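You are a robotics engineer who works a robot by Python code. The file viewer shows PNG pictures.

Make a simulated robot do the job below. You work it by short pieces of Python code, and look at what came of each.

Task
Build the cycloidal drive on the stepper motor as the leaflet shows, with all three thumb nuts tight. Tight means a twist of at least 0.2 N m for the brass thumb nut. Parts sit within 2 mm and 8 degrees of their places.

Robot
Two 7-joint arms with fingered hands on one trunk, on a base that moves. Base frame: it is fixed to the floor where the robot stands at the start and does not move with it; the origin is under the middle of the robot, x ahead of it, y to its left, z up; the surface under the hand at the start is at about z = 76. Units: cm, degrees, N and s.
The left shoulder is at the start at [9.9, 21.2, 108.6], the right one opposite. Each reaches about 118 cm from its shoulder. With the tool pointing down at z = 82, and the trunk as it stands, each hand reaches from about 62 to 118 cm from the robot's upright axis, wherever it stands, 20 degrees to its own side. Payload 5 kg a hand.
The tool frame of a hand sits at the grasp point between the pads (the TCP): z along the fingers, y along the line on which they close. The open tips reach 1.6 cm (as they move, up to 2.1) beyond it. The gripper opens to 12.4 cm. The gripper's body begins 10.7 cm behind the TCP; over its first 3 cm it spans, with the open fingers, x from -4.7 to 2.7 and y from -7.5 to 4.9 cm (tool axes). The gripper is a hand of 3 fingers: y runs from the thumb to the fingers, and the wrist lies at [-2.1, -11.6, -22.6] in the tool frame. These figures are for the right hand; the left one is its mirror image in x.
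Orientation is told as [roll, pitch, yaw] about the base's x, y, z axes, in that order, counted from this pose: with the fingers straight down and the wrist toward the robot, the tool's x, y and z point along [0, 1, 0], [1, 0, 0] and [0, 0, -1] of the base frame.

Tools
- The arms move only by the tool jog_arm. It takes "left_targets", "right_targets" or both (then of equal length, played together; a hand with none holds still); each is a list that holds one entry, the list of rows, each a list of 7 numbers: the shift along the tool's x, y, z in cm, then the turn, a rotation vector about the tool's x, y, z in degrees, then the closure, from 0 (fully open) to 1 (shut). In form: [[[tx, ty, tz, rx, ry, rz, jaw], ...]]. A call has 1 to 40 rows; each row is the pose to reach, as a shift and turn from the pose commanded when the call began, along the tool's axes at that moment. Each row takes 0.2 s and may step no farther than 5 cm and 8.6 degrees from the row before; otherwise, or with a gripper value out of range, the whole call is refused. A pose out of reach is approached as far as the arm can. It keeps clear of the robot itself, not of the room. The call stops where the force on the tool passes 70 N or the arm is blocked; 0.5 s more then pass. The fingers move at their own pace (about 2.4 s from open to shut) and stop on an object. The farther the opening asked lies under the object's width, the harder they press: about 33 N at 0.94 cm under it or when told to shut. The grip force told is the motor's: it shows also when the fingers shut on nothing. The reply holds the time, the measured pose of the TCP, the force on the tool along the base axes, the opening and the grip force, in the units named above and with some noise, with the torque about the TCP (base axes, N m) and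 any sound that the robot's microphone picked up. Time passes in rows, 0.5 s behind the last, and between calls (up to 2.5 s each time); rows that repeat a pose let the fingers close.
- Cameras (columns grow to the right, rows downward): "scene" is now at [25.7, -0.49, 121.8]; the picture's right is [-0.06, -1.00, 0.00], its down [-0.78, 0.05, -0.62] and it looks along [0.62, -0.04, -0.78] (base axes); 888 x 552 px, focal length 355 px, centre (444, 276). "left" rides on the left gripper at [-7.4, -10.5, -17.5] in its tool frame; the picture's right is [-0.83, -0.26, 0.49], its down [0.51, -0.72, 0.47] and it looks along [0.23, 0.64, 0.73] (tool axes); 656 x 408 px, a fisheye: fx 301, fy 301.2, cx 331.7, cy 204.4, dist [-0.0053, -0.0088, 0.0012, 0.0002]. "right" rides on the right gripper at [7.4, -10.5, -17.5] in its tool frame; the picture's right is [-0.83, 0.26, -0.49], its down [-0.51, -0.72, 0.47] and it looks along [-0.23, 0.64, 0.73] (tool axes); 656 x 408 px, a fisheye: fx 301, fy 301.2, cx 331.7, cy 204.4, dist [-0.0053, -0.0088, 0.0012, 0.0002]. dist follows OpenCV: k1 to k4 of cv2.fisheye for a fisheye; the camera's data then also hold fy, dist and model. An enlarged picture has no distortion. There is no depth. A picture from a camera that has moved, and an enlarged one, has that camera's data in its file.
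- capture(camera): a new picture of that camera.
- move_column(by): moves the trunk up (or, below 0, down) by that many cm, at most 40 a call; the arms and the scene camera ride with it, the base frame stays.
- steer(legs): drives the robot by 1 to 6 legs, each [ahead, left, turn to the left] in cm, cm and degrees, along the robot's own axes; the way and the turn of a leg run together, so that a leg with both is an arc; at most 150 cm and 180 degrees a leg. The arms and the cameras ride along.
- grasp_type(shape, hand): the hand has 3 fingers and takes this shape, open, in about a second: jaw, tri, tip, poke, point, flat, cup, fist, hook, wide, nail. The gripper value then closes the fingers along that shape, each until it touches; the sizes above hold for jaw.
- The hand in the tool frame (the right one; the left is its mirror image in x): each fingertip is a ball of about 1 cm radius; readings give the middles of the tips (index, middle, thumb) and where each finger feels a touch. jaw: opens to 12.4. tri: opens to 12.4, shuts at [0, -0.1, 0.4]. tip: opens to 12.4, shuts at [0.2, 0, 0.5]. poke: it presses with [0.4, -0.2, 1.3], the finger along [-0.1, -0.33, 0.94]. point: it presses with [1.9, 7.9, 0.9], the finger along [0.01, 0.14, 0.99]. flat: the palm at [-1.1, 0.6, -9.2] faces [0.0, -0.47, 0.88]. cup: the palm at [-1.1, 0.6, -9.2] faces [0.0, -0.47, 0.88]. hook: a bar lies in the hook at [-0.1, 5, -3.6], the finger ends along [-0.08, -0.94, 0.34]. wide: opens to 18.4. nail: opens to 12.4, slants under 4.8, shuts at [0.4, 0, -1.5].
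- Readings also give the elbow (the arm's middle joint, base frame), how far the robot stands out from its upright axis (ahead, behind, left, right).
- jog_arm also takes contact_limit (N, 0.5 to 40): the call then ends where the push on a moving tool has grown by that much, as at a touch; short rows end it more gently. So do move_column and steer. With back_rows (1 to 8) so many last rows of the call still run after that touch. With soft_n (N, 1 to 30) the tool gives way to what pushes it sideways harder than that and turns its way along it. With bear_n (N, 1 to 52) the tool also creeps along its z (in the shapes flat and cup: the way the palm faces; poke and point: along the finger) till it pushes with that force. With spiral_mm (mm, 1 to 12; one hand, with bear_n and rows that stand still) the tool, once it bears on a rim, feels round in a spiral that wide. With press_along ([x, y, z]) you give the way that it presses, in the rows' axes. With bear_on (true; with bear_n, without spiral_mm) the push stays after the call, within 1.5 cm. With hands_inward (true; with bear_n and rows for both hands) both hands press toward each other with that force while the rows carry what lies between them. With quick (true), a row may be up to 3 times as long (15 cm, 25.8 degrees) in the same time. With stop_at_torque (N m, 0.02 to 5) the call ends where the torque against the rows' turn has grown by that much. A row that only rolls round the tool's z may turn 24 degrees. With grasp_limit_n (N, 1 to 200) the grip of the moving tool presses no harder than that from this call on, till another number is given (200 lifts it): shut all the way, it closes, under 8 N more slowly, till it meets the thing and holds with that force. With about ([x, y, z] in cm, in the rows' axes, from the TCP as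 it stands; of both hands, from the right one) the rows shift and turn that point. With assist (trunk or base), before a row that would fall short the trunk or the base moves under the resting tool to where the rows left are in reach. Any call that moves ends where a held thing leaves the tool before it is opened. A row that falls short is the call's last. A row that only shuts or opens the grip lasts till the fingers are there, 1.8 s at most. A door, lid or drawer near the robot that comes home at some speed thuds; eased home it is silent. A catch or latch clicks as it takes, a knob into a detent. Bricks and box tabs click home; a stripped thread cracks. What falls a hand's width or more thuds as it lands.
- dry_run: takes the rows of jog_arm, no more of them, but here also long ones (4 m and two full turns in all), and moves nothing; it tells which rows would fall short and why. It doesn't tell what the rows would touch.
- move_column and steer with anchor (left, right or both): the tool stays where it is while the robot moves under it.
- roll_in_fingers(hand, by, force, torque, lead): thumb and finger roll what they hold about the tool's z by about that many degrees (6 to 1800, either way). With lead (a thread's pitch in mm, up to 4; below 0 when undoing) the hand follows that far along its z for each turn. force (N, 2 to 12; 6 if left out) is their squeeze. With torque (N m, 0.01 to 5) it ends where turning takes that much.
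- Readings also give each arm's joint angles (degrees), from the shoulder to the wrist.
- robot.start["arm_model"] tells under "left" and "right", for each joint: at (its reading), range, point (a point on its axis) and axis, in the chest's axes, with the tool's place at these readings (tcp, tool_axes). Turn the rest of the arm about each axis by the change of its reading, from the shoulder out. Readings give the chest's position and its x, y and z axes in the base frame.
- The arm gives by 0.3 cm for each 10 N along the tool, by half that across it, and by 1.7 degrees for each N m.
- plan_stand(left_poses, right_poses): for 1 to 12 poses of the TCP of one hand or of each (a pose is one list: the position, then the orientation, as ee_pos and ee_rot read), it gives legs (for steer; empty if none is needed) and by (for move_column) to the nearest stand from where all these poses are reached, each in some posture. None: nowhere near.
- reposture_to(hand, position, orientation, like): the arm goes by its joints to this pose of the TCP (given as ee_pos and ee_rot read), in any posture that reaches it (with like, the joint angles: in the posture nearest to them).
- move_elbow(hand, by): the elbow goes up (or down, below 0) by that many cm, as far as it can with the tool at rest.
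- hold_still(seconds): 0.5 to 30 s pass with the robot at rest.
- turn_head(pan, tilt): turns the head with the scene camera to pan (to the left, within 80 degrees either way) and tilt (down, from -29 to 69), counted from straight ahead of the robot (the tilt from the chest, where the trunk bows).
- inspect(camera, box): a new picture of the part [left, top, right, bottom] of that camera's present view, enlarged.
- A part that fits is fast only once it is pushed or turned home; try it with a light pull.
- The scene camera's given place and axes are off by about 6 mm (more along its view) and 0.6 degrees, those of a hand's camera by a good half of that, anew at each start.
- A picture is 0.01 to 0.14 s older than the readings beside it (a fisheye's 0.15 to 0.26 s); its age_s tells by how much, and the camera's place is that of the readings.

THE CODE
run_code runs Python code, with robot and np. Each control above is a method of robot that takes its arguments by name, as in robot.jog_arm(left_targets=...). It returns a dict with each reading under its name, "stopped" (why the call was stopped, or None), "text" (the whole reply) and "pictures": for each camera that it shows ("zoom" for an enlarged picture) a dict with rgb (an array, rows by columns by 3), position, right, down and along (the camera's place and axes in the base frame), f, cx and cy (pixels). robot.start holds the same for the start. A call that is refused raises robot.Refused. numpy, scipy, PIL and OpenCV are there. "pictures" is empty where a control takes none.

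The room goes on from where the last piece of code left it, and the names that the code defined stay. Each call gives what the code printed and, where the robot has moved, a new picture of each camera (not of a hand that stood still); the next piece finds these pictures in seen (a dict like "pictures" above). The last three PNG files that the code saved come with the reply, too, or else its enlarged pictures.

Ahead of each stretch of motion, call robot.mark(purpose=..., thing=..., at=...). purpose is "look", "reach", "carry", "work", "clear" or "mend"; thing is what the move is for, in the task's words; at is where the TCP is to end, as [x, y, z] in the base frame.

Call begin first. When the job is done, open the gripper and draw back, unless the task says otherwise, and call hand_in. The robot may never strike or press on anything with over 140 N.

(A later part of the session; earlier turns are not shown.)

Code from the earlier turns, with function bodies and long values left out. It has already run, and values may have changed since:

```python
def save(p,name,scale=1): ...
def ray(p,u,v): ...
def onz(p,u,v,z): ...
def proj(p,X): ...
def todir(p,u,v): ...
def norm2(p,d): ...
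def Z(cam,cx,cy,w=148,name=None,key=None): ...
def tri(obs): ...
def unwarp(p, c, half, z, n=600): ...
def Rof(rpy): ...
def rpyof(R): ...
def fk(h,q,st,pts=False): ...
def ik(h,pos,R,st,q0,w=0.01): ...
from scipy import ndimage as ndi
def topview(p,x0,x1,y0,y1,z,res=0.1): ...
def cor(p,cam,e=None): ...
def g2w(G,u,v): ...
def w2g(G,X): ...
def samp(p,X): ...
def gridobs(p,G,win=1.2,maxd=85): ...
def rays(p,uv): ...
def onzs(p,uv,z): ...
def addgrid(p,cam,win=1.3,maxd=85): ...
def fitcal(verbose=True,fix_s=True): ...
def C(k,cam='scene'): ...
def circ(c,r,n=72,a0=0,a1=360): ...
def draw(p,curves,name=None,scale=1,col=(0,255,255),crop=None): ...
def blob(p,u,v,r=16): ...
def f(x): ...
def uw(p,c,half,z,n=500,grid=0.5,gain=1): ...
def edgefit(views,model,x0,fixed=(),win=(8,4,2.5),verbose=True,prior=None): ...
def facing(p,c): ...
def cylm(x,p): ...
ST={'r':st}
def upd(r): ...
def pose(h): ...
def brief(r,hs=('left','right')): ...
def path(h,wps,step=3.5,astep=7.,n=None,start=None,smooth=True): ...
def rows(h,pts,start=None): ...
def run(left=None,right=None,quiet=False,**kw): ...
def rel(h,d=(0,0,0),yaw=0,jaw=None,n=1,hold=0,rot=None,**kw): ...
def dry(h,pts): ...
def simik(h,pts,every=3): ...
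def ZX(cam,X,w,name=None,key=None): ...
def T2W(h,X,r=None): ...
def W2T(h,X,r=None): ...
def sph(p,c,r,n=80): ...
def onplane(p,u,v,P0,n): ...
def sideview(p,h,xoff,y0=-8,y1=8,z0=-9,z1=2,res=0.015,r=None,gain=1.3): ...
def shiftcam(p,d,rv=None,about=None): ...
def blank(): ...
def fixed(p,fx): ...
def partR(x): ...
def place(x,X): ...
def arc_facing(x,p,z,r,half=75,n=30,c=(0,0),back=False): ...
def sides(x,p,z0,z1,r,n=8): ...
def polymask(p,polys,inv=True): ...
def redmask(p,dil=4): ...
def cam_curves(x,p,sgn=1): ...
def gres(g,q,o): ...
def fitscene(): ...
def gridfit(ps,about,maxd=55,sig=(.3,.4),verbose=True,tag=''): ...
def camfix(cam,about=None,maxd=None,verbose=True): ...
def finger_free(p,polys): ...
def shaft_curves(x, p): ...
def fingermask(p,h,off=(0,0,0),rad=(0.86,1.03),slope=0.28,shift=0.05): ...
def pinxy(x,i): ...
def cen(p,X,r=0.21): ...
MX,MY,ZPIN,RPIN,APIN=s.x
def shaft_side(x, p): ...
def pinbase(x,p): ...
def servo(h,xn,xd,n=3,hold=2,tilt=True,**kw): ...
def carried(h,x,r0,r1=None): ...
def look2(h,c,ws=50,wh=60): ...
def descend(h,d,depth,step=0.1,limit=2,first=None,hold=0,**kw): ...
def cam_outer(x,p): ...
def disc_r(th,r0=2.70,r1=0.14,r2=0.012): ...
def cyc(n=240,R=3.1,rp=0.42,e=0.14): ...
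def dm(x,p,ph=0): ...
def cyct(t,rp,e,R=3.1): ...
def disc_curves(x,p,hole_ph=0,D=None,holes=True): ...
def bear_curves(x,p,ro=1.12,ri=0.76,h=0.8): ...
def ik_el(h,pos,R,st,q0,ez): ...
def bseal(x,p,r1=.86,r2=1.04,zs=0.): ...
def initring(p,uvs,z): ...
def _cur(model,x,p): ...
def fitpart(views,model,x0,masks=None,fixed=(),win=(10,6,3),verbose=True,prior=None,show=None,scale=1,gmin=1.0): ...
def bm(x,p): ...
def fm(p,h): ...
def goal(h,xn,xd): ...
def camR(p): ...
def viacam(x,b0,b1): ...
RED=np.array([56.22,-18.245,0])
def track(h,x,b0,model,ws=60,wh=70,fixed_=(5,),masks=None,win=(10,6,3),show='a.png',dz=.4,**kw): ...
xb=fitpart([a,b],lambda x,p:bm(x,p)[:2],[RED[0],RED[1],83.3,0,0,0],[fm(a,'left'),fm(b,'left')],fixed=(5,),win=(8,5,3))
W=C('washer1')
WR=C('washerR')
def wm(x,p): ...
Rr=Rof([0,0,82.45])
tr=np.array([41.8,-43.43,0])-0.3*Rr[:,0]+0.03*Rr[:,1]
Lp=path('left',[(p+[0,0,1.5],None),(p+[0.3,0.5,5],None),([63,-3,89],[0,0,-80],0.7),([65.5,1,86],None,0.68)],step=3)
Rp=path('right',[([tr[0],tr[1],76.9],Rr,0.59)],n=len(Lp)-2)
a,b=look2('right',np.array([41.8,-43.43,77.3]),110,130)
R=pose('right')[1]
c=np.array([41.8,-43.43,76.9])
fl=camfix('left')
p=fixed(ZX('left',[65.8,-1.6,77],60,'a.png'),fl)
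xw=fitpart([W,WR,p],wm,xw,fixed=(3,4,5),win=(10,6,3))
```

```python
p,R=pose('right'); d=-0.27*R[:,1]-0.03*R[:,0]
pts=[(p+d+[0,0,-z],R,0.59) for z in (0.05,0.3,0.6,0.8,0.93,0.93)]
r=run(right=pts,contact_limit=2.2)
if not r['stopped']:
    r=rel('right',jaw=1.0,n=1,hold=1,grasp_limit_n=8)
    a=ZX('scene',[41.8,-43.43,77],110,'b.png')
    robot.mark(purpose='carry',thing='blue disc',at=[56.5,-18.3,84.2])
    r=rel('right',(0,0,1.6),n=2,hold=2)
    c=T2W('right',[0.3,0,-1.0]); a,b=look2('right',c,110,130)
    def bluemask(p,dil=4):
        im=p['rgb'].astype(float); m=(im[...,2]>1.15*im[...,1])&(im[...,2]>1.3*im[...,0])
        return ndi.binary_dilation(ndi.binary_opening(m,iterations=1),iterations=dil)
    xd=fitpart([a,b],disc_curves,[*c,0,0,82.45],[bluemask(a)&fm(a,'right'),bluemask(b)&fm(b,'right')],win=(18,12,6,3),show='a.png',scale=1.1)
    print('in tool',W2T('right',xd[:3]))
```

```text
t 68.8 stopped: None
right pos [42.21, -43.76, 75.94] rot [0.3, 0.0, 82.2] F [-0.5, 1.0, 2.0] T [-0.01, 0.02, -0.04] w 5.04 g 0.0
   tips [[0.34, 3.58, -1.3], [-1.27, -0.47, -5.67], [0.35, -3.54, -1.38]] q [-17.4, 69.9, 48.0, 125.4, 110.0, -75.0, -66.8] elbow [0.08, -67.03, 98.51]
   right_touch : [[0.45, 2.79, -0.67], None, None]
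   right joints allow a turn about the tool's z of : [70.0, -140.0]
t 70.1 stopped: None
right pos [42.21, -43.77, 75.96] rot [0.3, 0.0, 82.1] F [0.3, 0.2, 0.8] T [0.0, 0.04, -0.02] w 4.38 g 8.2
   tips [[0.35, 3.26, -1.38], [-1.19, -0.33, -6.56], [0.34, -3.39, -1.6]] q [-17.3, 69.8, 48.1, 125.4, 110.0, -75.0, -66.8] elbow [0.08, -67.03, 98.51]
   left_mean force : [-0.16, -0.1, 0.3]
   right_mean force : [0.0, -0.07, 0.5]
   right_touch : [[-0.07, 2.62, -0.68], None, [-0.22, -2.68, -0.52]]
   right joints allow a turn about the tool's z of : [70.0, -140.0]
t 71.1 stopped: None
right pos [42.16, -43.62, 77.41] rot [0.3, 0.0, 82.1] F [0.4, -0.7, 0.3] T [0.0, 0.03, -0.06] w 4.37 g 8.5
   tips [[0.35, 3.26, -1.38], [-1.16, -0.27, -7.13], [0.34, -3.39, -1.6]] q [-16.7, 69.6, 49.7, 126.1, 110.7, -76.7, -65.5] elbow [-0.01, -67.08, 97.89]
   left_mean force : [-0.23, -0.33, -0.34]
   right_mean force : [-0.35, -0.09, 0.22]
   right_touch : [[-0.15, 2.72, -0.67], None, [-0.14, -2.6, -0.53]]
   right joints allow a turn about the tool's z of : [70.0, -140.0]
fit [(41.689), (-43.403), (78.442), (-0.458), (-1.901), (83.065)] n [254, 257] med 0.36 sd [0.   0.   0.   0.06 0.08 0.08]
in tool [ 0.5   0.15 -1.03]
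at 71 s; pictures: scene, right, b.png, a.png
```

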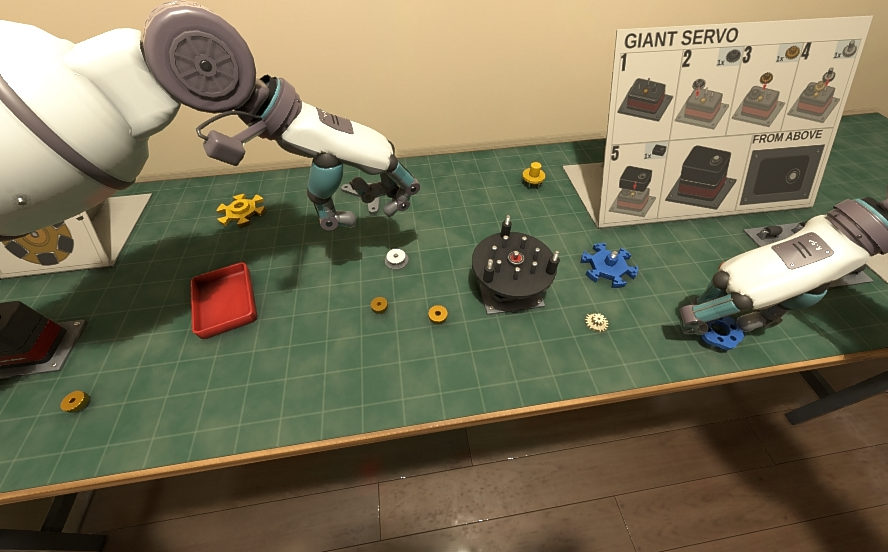

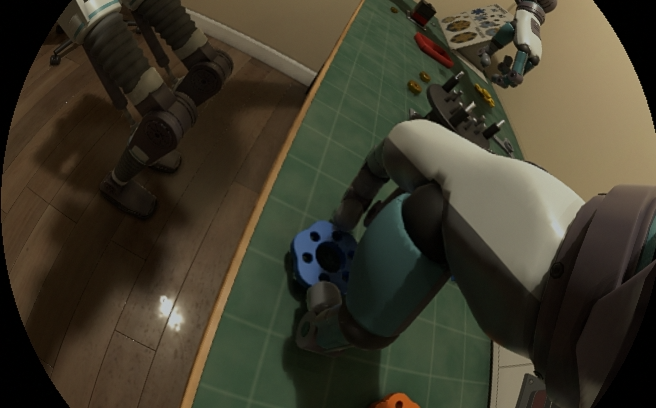

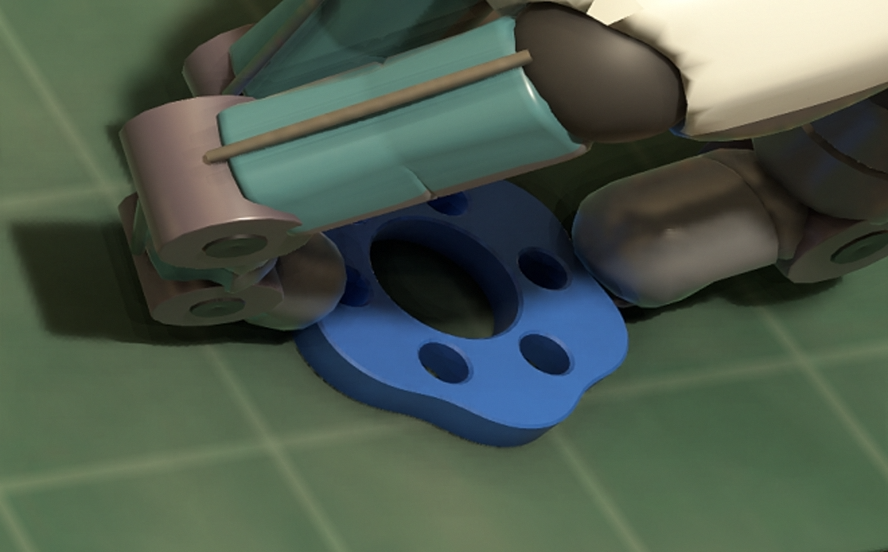

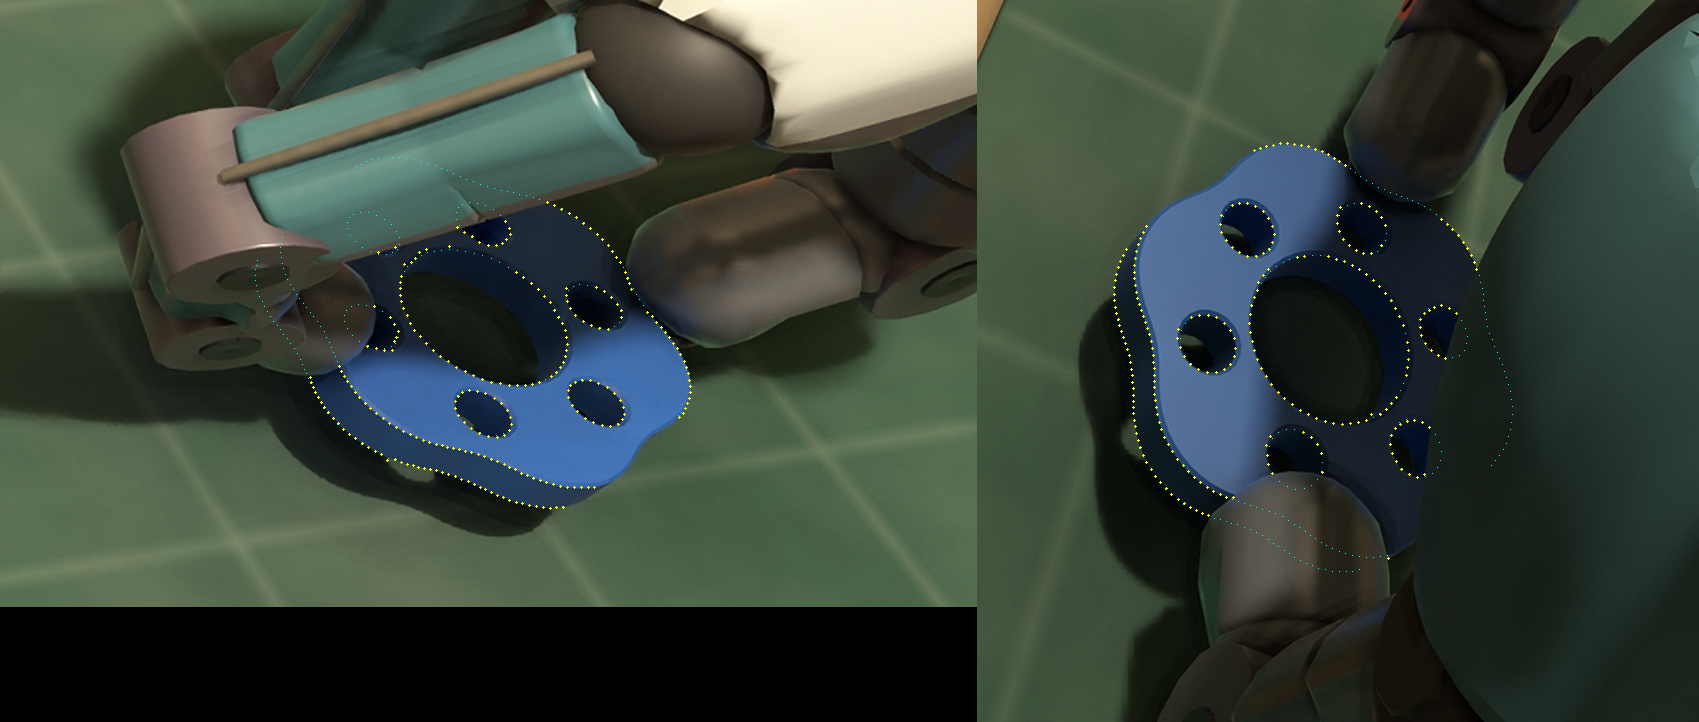

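```python
robot.mark(purpose='mend',thing='blue disc',at=[41.6,-43.6,75.95])
p,R=pose('right')
r=run(right=[(p+[0,0,-z],R,1.0) for z in (0.8,1.35,1.5)]+[(p+[0,0,-1.5],R,0.595)]*2)
p,R=pose('right')
a=ZX('scene',[41.8,-43.43,77],110)
xd=fitpart([a],disc_curves,[41.75,-43.43,76.89,0,0,83],[bluemask(a)&fm(a,'right')],fixed=(2,3,4),win=(12,6,3)); print(W2T('right',xd[:3]))
d=0.6*R[:,0]
r=run(right=[(p+d*.6,R,0.595),(p+d,R,0.595),(p+d,R,0.595),(p+d,R,1.0),(p+d,R,1.0)],grasp_limit_n=10)
robot.mark(purpose='carry',thing='blue disc',at=[56.1,-18.3,84.2])
r=rel('right',(0,0,1.6),n=2,hold=2)
c=T2W('right',[-0.1,0.1,-1.0]); a,b=look2('right',c,110,130)
xd=fitpart([a,b],disc_curves,[*c,0,0,82.45],[bluemask(a)&fm(a,'right'),bluemask(b)&fm(b,'right')],win=(18,12,6,3),show='a.png',scale=1.1)
print('in tool',W2T('right',xd[:3]))
```

```text
t 72.8 stopped: None
right pos [42.08, -43.56, 76.09] rot [0.3, 0.0, 82.1] F [-0.6, -0.1, 0.0] T [0.0, 0.0, 0.03] w 5.04 g 0.0
   tips [[0.28, 3.49, -1.17], [-1.21, -0.46, -5.87], [0.26, -3.61, -1.51]] q [-16.9, 69.6, 48.0, 125.6, 109.9, -75.5, -66.6] elbow [-0.01, -66.87, 98.17]
   left_mean force : [-0.3, -0.22, -0.35]
   right_mean force : [0.15, -0.34, -0.58]
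   right joints allow a turn about the tool's z of : [70.0, -140.0]
fit [(41.745), (-43.537), (76.89), (0.0), (0.0), (83.029)] n [267] med 0.25 sd [0.  0.  0.1]
[ 0.34 -0.02 -0.8 ]
t 75.0 stopped: None
right pos [41.49, -43.67, 76.07] rot [0.3, 0.0, 82.2] F [-0.4, 0.1, -0.1] T [0.03, 0.02, 0.02] w 4.26 g 9.7
   tips [[0.32, 3.21, -1.36], [-1.17, -0.41, -6.75], [0.3, -3.34, -1.6]] q [-17.2, 68.9, 48.0, 126.0, 109.5, -75.6, -66.6] elbow [-0.51, -66.99, 98.12]
   left_mean force : [-0.13, 0.05, -0.03]
   right_mean force : [0.14, 0.02, 0.23]
   right_touch : [[-0.2, 2.63, -0.62], None, [0.0, -2.61, -0.49]]
   right joints allow a turn about the tool's z of : [70.0, -150.0]
t 75.9 stopped: None
right pos [41.55, -43.68, 77.65] rot [0.3, 0.0, 82.2] F [0.9, -0.4, -0.2] T [0.01, -0.01, -0.01] w 4.26 g 9.8
   tips [[0.32, 3.21, -1.36], [-1.13, -0.32, -7.09], [0.3, -3.34, -1.6]] q [-16.6, 68.5, 49.8, 126.5, 110.3, -77.5, -65.6] elbow [-0.68, -66.68, 97.97]
   left_mean force : [0.18, -0.62, -0.17]
   right_mean force : [-0.21, -0.08, 0.04]
   right_touch : [[-0.16, 2.56, -0.61], None, [-0.02, -2.61, -0.45]]
   right joints allow a turn about the tool's z of : [60.0, -140.0]
fit [(41.561), (-43.585), (78.508), (-0.458), (-0.168), (81.457)] n [216, 217] med 0.42 sd [0.   0.   0.   0.06 0.11 0.09]
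in tool [ 0.01  0.1  -0.86]
at 76 s; pictures: scene, right, a.png
```

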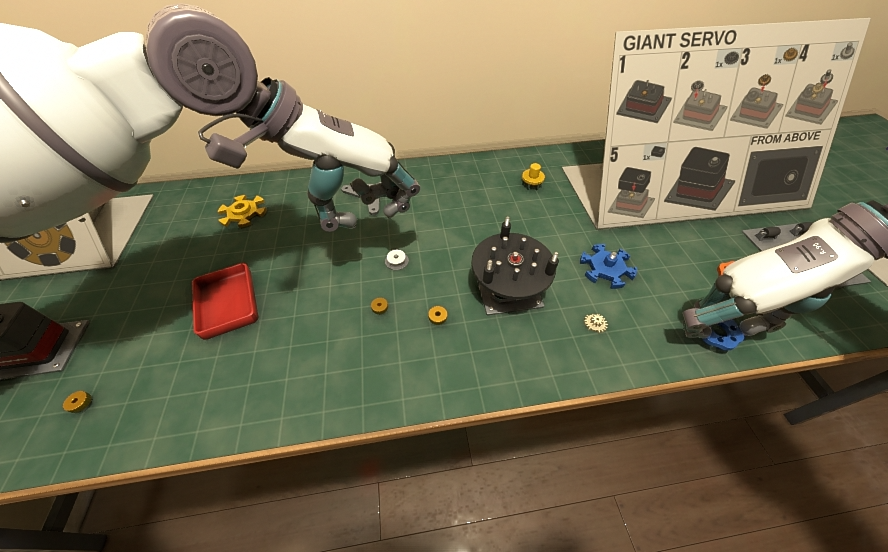

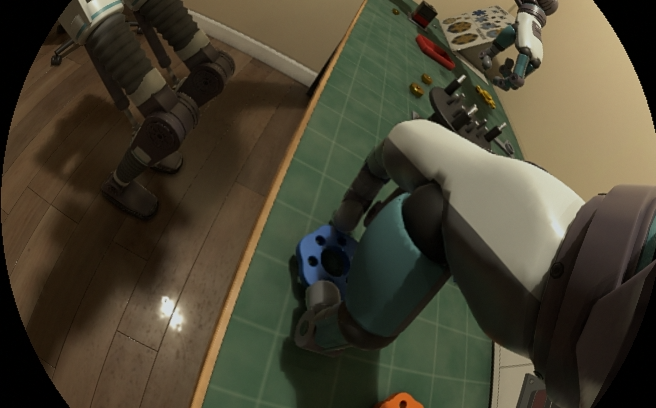

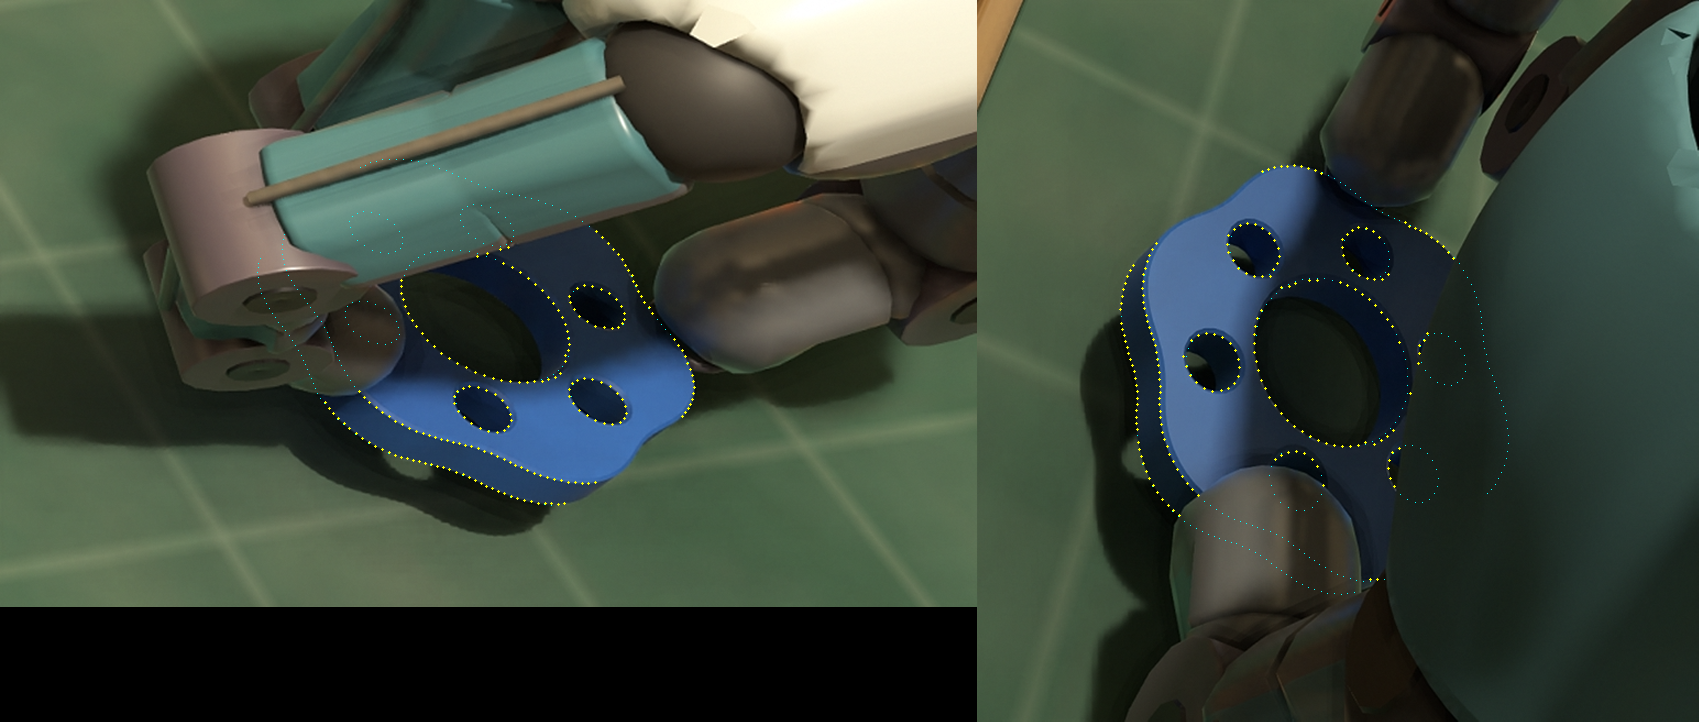

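```python
ADISC=APIN-2*360/7+180; BLUE=np.array([56.205,-18.255])
b0=b
pg,Rg=goal('right',xd,[BLUE[0],BLUE[1],ZPIN+0.4+.8,0,0,ADISC]); print(pg,rpyof(Rg))
p,R=pose('right')
pts=path('right',[(p+[0.5,1,4],None),([47,-34,87.5],None),(pg+[-1.5,-2.5,3.5],Rg),(pg+[0,0,2.5],Rg),(pg,Rg)],step=3.2); pts+=[pts[-1]]*2
r=run(right=pts)
xd,a,b=track('right',xd,b0,disc_curves,100,130,fixed_=(),masks=bluemask,win=(14,8,4,3))
print('bottom - pin top',place(xd,[[0,0,-.8]])[0]-[*BLUE,ZPIN],'yaw err',xd[5]-ADISC)
```

```text
[ 56.2  -18.34  84.85] [ 0.53 -0.43 87.38]
t 79.0 stopped: None
right pos [56.26, -18.11, 84.93] rot [0.3, -0.4, 87.2] F [0.2, 0.0, 0.5] T [-0.05, -0.03, -0.01] w 4.27 g 9.0
   tips [[0.32, 3.21, -1.36], [-1.13, -0.32, -7.09], [0.3, -3.34, -1.6]] q [-24.6, 115.2, 52.9, 124.9, 121.6, -45.3, -45.8] elbow [30.64, -63.26, 118.58]
   left_mean force : [0.07, 0.36, 0.09]
   right_mean force : [0.5, 0.63, -0.4]
   right_touch : [[-0.25, 2.59, -0.57], None, [0.01, -2.52, -0.59]]
   right joints allow a turn about the tool's z of : [70.0, -160.0]
fit [(56.415), (-18.137), (85.781), (-0.777), (-1.075), (86.959)] n [337, 221] med 0.34 sd [0.   0.   0.   0.07 0.06 0.07]
bottom - pin top [0.23 0.11 0.47] yaw err 0.3240695061905825
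at 79 s; pictures: scene, right, a.png
```

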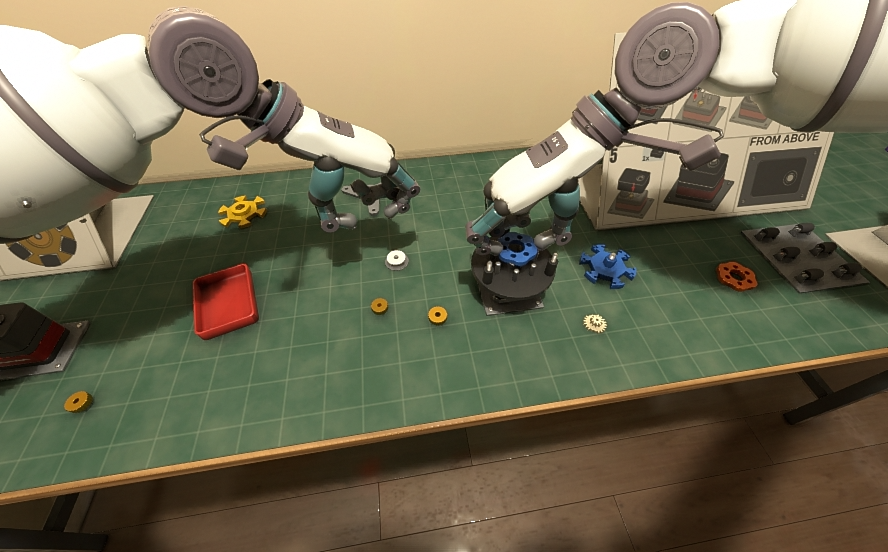

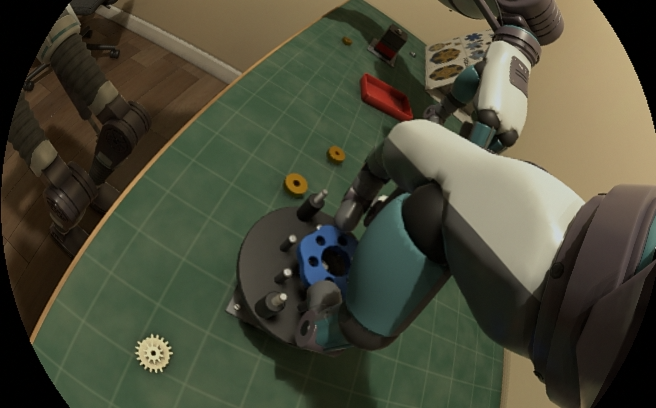

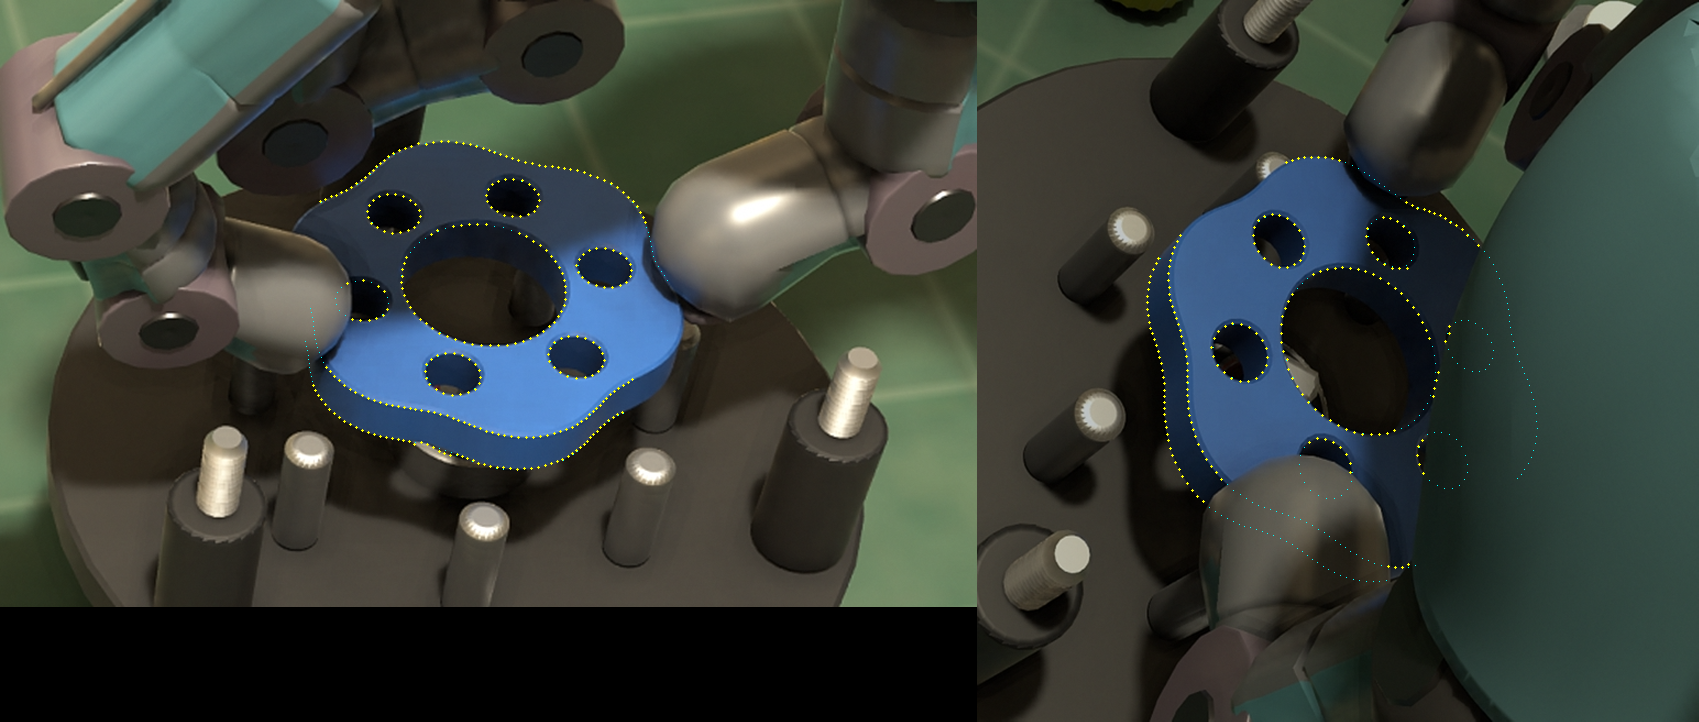

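```python
b0=b
servo('right',xd,[*BLUE,ZPIN+0.8+0.1,0,0,ADISC],n=2,hold=2)
xd,a,b=track('right',xd,b0,disc_curves,100,130,fixed_=(),masks=bluemask,win=(10,6,3))
print('bottom - pin top',place(xd,[[0,0,-.8]])[0]-[*BLUE,ZPIN],'yaw err',xd[5]-ADISC)
fs=camfix('scene'); print(ST['r']['chest position'],ST['r']['robot x, y, heading'])
```

```text
t 79.9 stopped: None
right pos [55.96, -18.32, 84.53] rot [1.2, -1.2, 87.2] F [-0.3, 0.4, -0.2] T [0.0, -0.01, 0.02] w 4.27 g 9.8
   tips [[0.32, 3.21, -1.36], [-1.13, -0.32, -7.09], [0.3, -3.34, -1.6]] q [-25.3, 114.7, 52.9, 124.7, 122.6, -45.4, -46.9] elbow [30.45, -63.24, 117.98]
   left_mean force : [-0.02, 0.08, -0.26]
   right_mean force : [0.6, 0.0, -0.46]
   right_touch : [[-0.22, 2.61, -0.59], None, [0.11, -2.69, -0.58]]
   right joints allow a turn about the tool's z of : [80.0, -160.0]
fit [(56.15), (-18.284), (85.388), (-0.127), (-0.242), (86.914)] n [340, 230] med 0.27 sd [0.   0.   0.   0.07 0.06 0.07]
bottom - pin top [-0.05 -0.03  0.08] yaw err 0.27970572710358965
scene fix [ 0.01 -0.01 -0.01  0.01  0.01  0.  ] n 233 med 0.1 sd [0.   0.   0.01 0.01 0.01 0.01]
[8.19, -0.02, 110.3] [-0.22, 0.17, -0.0]
at 80 s; pictures: scene, right, a.png
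```

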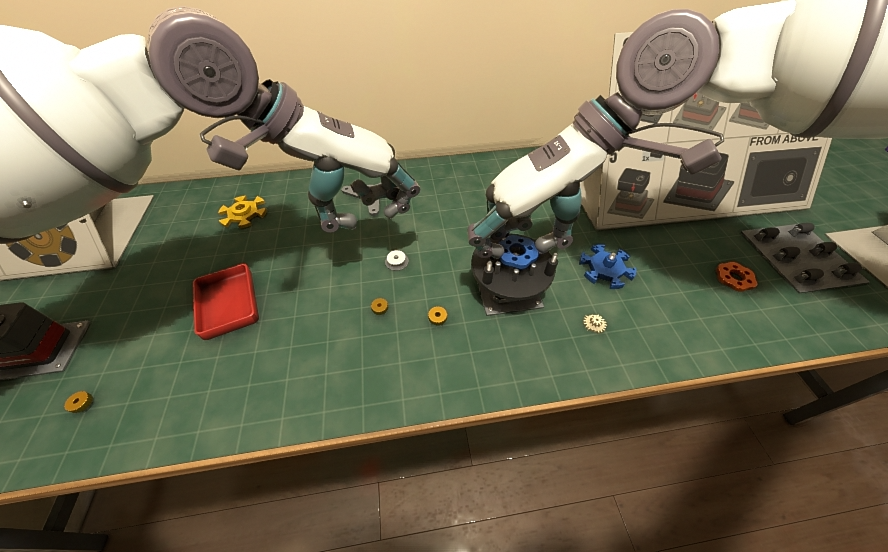

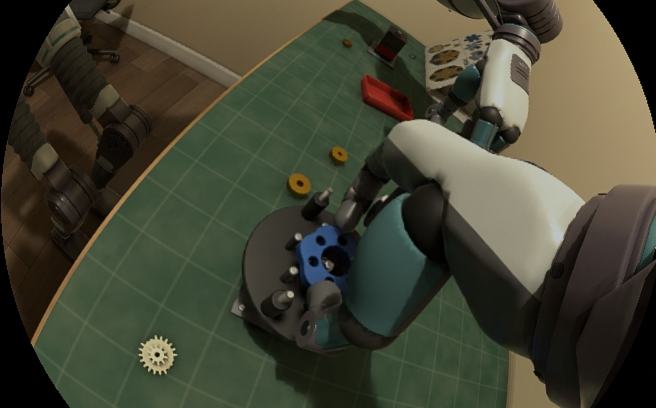

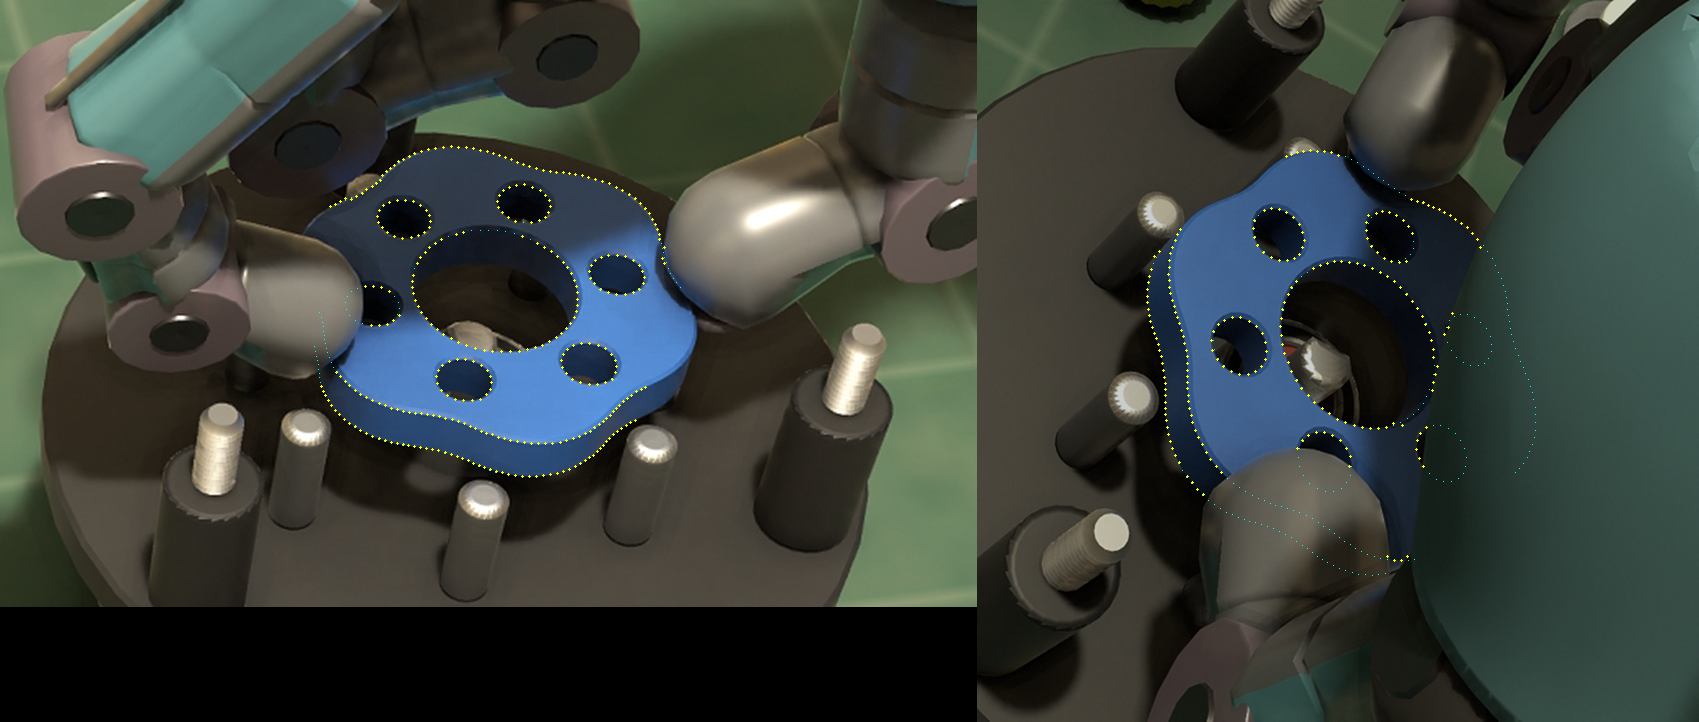

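```python
b0=b
descend('right',[0.05,0.03],0.8,0.08,2.0)
xd,a,b=track('right',xd,b0,disc_curves,100,130,fixed_=(),masks=bluemask,win=(10,6,3))
print('bottom - pin top',place(xd,[[0,0,-.8]])[0]-[*BLUE,ZPIN],'yaw err',xd[5]-ADISC)
```

```text
t 81.5 stopped: stopped in row 5 (right hand): the force on the tool changed by as much as was asked; the commanded pose now lies on the row's line, as far along as the tool got
right pos [55.95, -18.37, 84.21] rot [1.2, -1.2, 87.2] F [-0.2, 0.5, 0.1] T [-0.01, 0.01, 0.01] w 4.28 g 10.1
   tips [[0.32, 3.21, -1.36], [-1.13, -0.32, -7.09], [0.3, -3.34, -1.6]] q [-25.5, 114.8, 52.8, 124.7, 122.5, -45.1, -47.0] elbow [30.47, -63.51, 118.07]
   right_touch : [[-0.28, 2.64, -0.68], None, [0.06, -2.63, -0.6]]
   right joints allow a turn about the tool's z of : [80.0, -160.0]
   stopped in row 5 (right hand) : the force on the tool changed by as much as was asked; the commanded pose now lies on the row's line, as far along as the tool got
fit [(56.146), (-18.241), (85.118), (-0.213), (0.697), (87.336)] n [346, 227] med 0.26 sd [0.   0.   0.   0.07 0.06 0.07]
bottom - pin top [-0.07  0.01 -0.19] yaw err 0.7019701423488272
at 81 s; pictures: scene, a.png
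```

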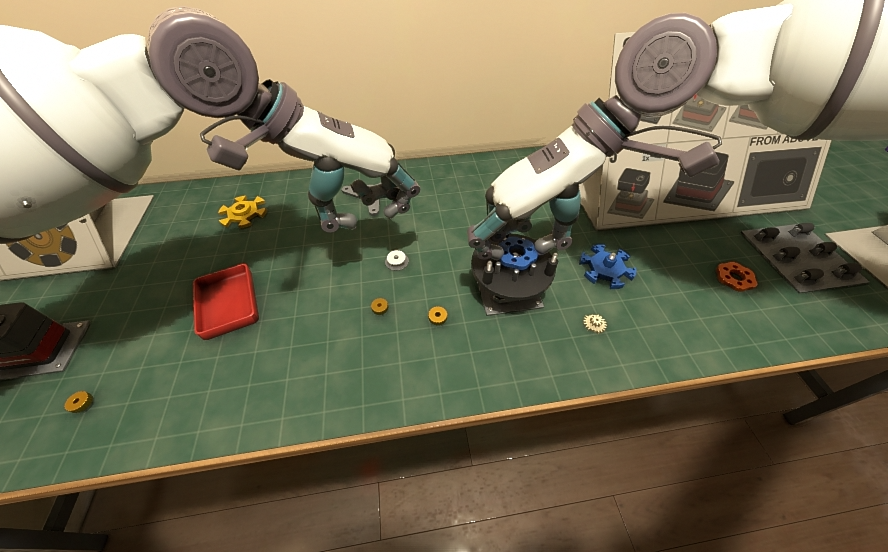

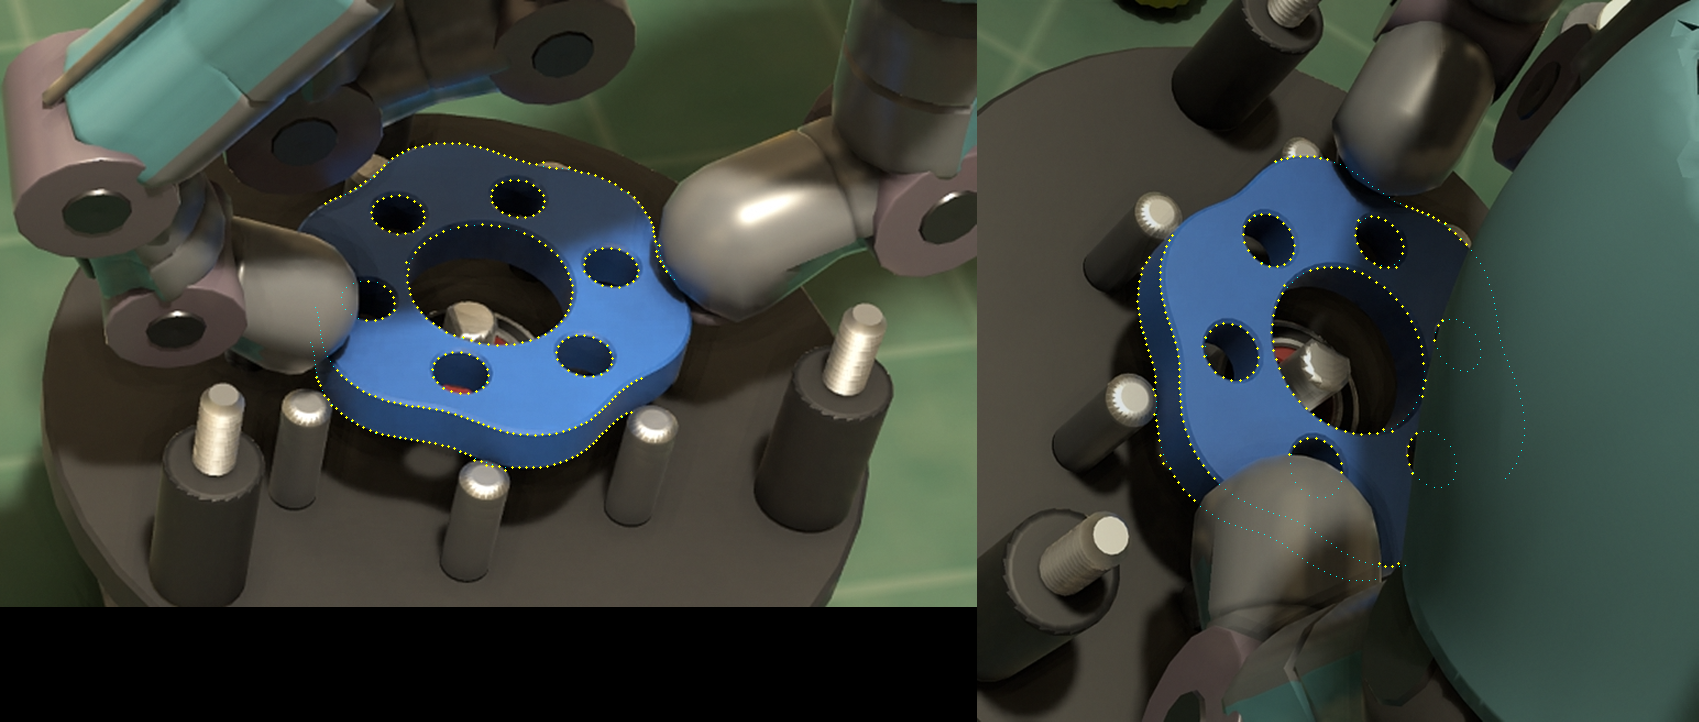

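```python
b0=b
descend('right',[0.08,0.0],0.24,0.06,2.5,first=[0.0],hold=2)
xd,a,b=track('right',xd,b0,disc_curves,100,130,fixed_=(),masks=bluemask,win=(10,6,3),show=None)
print('bottom - pin top',place(xd,[[0,0,-.8]])[0]-[*BLUE,ZPIN],'yaw err',xd[5]-ADISC); blank()
```

```text
t 83.0 stopped: None
right pos [56.02, -18.23, 83.94] rot [1.2, -1.2, 87.2] F [-0.8, -0.2, -0.1] T [-0.01, -0.02, -0.03] w 4.28 g 9.6
   tips [[0.32, 3.21, -1.36], [-1.13, -0.32, -7.09], [0.3, -3.34, -1.6]] q [-25.8, 114.9, 52.7, 124.5, 122.4, -44.9, -47.2] elbow [30.78, -63.5, 117.68]
   left_mean force : [-0.19, 0.6, 0.37]
   right_mean force : [-0.04, 0.0, -0.19]
   right_touch : [[-0.2, 2.6, -0.6], None, [-0.04, -2.62, -0.52]]
   right joints allow a turn about the tool's z of : [80.0, -160.0]
fit [(56.235), (-18.256), (84.839), (-0.324), (0.043), (87.185)] n [329, 225] med 0.28 sd [0.   0.   0.   0.07 0.06 0.07]
bottom - pin top [ 0.03 -0.01 -0.47] yaw err 0.5506712312842694
at 83 s; pictures: scene, z.png
```

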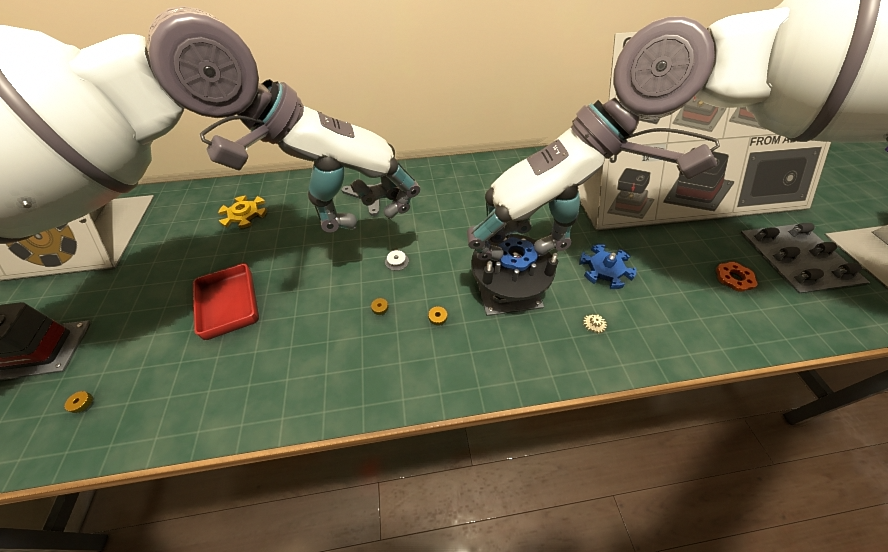

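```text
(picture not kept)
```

```python
robot.mark(purpose='clear',thing='blue disc',at=[56,-18.3,88])
r=rel('right',(0,0,0.03),jaw=0.61,n=1,hold=2)
a,b=look2('right',np.array([*BLUE,83.3]),100,130)
xd=fitpart([a,b],disc_curves,[*BLUE,83.3,0,0,ADISC],[bluemask(a)&fm(a,'right'),bluemask(b)&fm(b,'right')],win=(12,6,3),show='a.png',scale=1.1)
```

```text
t 84.5 stopped: None
right pos [56.02, -18.23, 83.95] rot [1.2, -1.2, 87.2] F [0.4, 0.5, 0.3] T [0.0, -0.01, 0.0] w 4.9 g 0.0
   tips [[0.3, 3.42, -1.38], [-1.18, -0.39, -5.73], [0.35, -3.53, -1.54]] q [-25.8, 114.9, 52.7, 124.5, 122.4, -44.9, -47.2] elbow [30.78, -63.5, 117.68]
   left_mean force : [-0.04, -0.05, -0.21]
   right_mean force : [-0.12, 0.1, 0.05]
   right joints allow a turn about the tool's z of : [80.0, -160.0]
fit [(56.212), (-18.237), (83.284), (0.065), (0.016), (87.224)] n [335, 249] med 0.34 sd [0.   0.   0.   0.07 0.06 0.07]
at 85 s; pictures: scene, right, a.png
```

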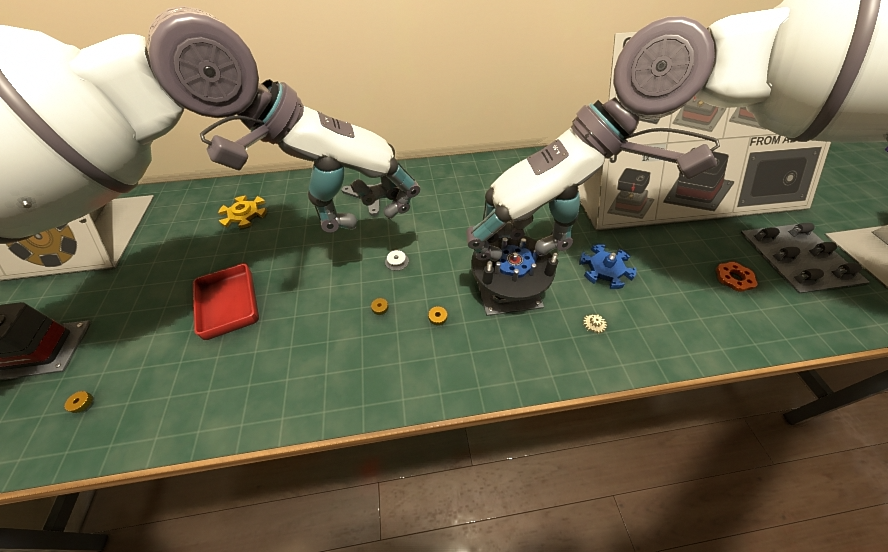

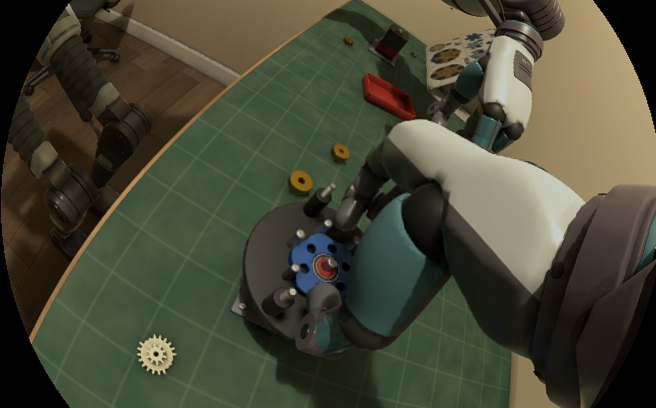

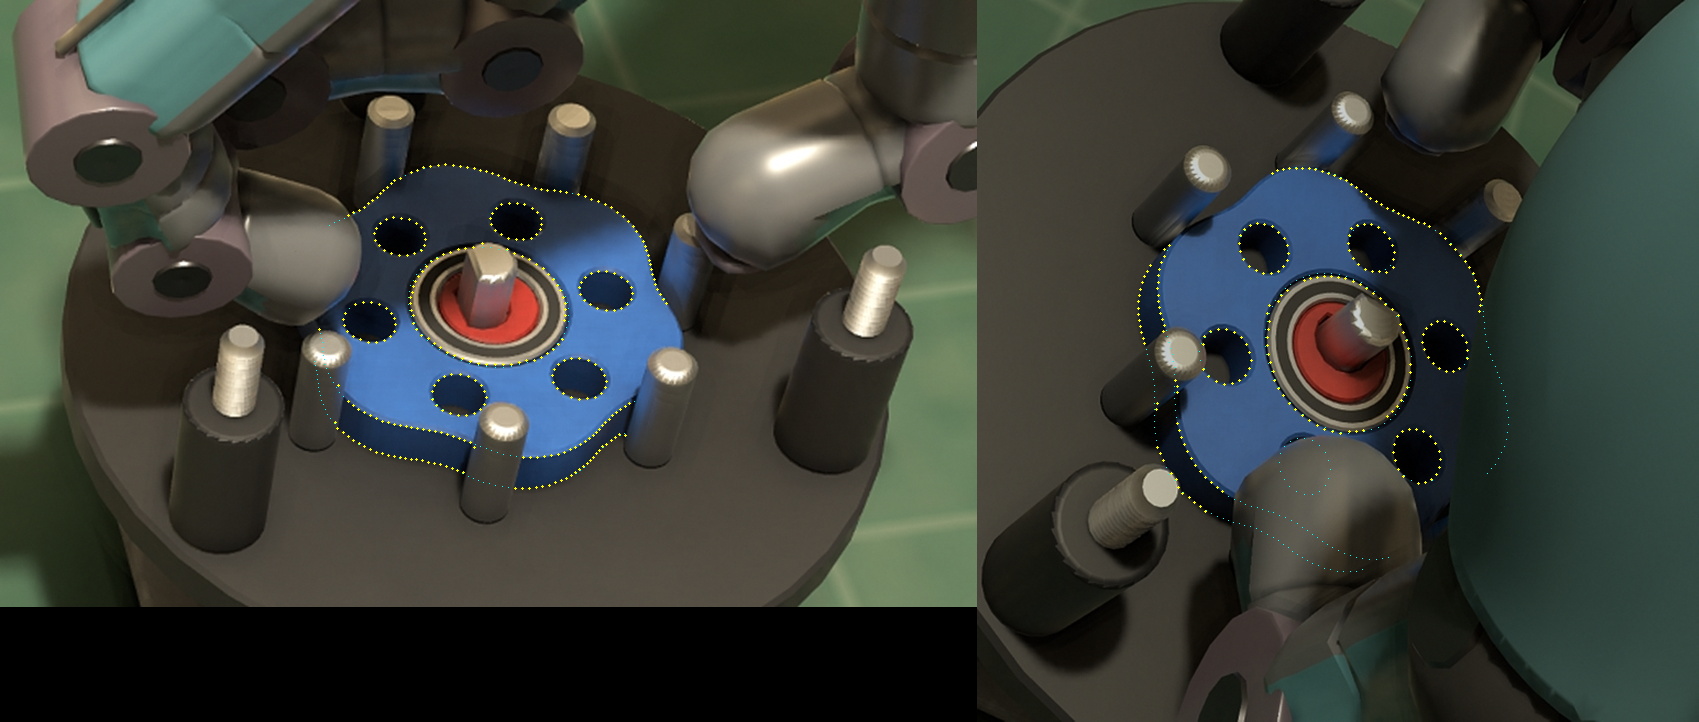

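```python
BLUE1=xd.copy(); print(ST['r']['chest position'],ST['r']['chest axes'])
robot.mark(purpose='reach',thing='washer',at=[66.5,-1.5,76.2])
p,R=pose('right')
Rp=path('right',[(p+[0,0,1.5],None),(p+[-0.3,-1,4.5],None),([51,-36,90],[0,0,70],0.79)],step=3)
Rl=Rof([0,0,-80.5]); tl=xw[:3]+0.80*Rl[:,0]+0.15*Rl[:,1]
Lp=path('left',[([tl[0],tl[1],80],Rl,0.7),([tl[0],tl[1],76.3],Rl,0.7)],n=len(Rp)-1)
r=run(left=Lp+[Lp[-1]]*3,right=Rp)
a,b=look2('left',xw[:3],80,90); save(a,'a.png',1.3); save(b,'b.png',1.3)
print(W2T('left',xw[:3]))
```

```text
[8.2, -0.03, 110.3] [[0.81, 0.0, -0.5865], [0.0, 1.0, 0.0], [0.5865, 0.0, 0.81]]
t 87.2 stopped: None
left pos [66.5, -1.72, 76.31] rot [-0.2, -0.2, -80.3] F [-0.8, 0.0, 0.0] T [-0.02, -0.01, 0.0] w 3.84 g 0.1
   tips [[-0.48, 2.91, -1.46], [1.32, -0.4, -5.66], [-0.27, -3.06, -1.73]] q [107.9, 40.6, -80.3, 109.7, 85.6, -56.3, -15.1] elbow [46.49, 49.49, 97.71]
right pos [50.93, -36.03, 90.02] rot [0.2, 0.1, 70.0] F [-0.1, -0.9, 0.3] T [-0.01, 0.02, -0.01] w 2.72 g 0.0
   tips [[0.55, 2.27, -1.54], [-1.28, -0.47, -5.68], [0.23, -2.46, -1.73]] q [-9.8, 85.6, 52.3, 127.2, 114.1, -67.6, -39.1] elbow [10.99, -69.14, 107.11]
   left_mean force : [-0.33, -0.1, -0.16]
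   right_mean force : [0.0, -0.31, -0.07]
   left joints allow a turn about the tool's z of : [170.0, -160.0]
   right joints allow a turn about the tool's z of : [60.0, -160.0]
[-0.77 -0.21 -0.96]
at 87 s; pictures: scene, right, left, a.png, b.png
```

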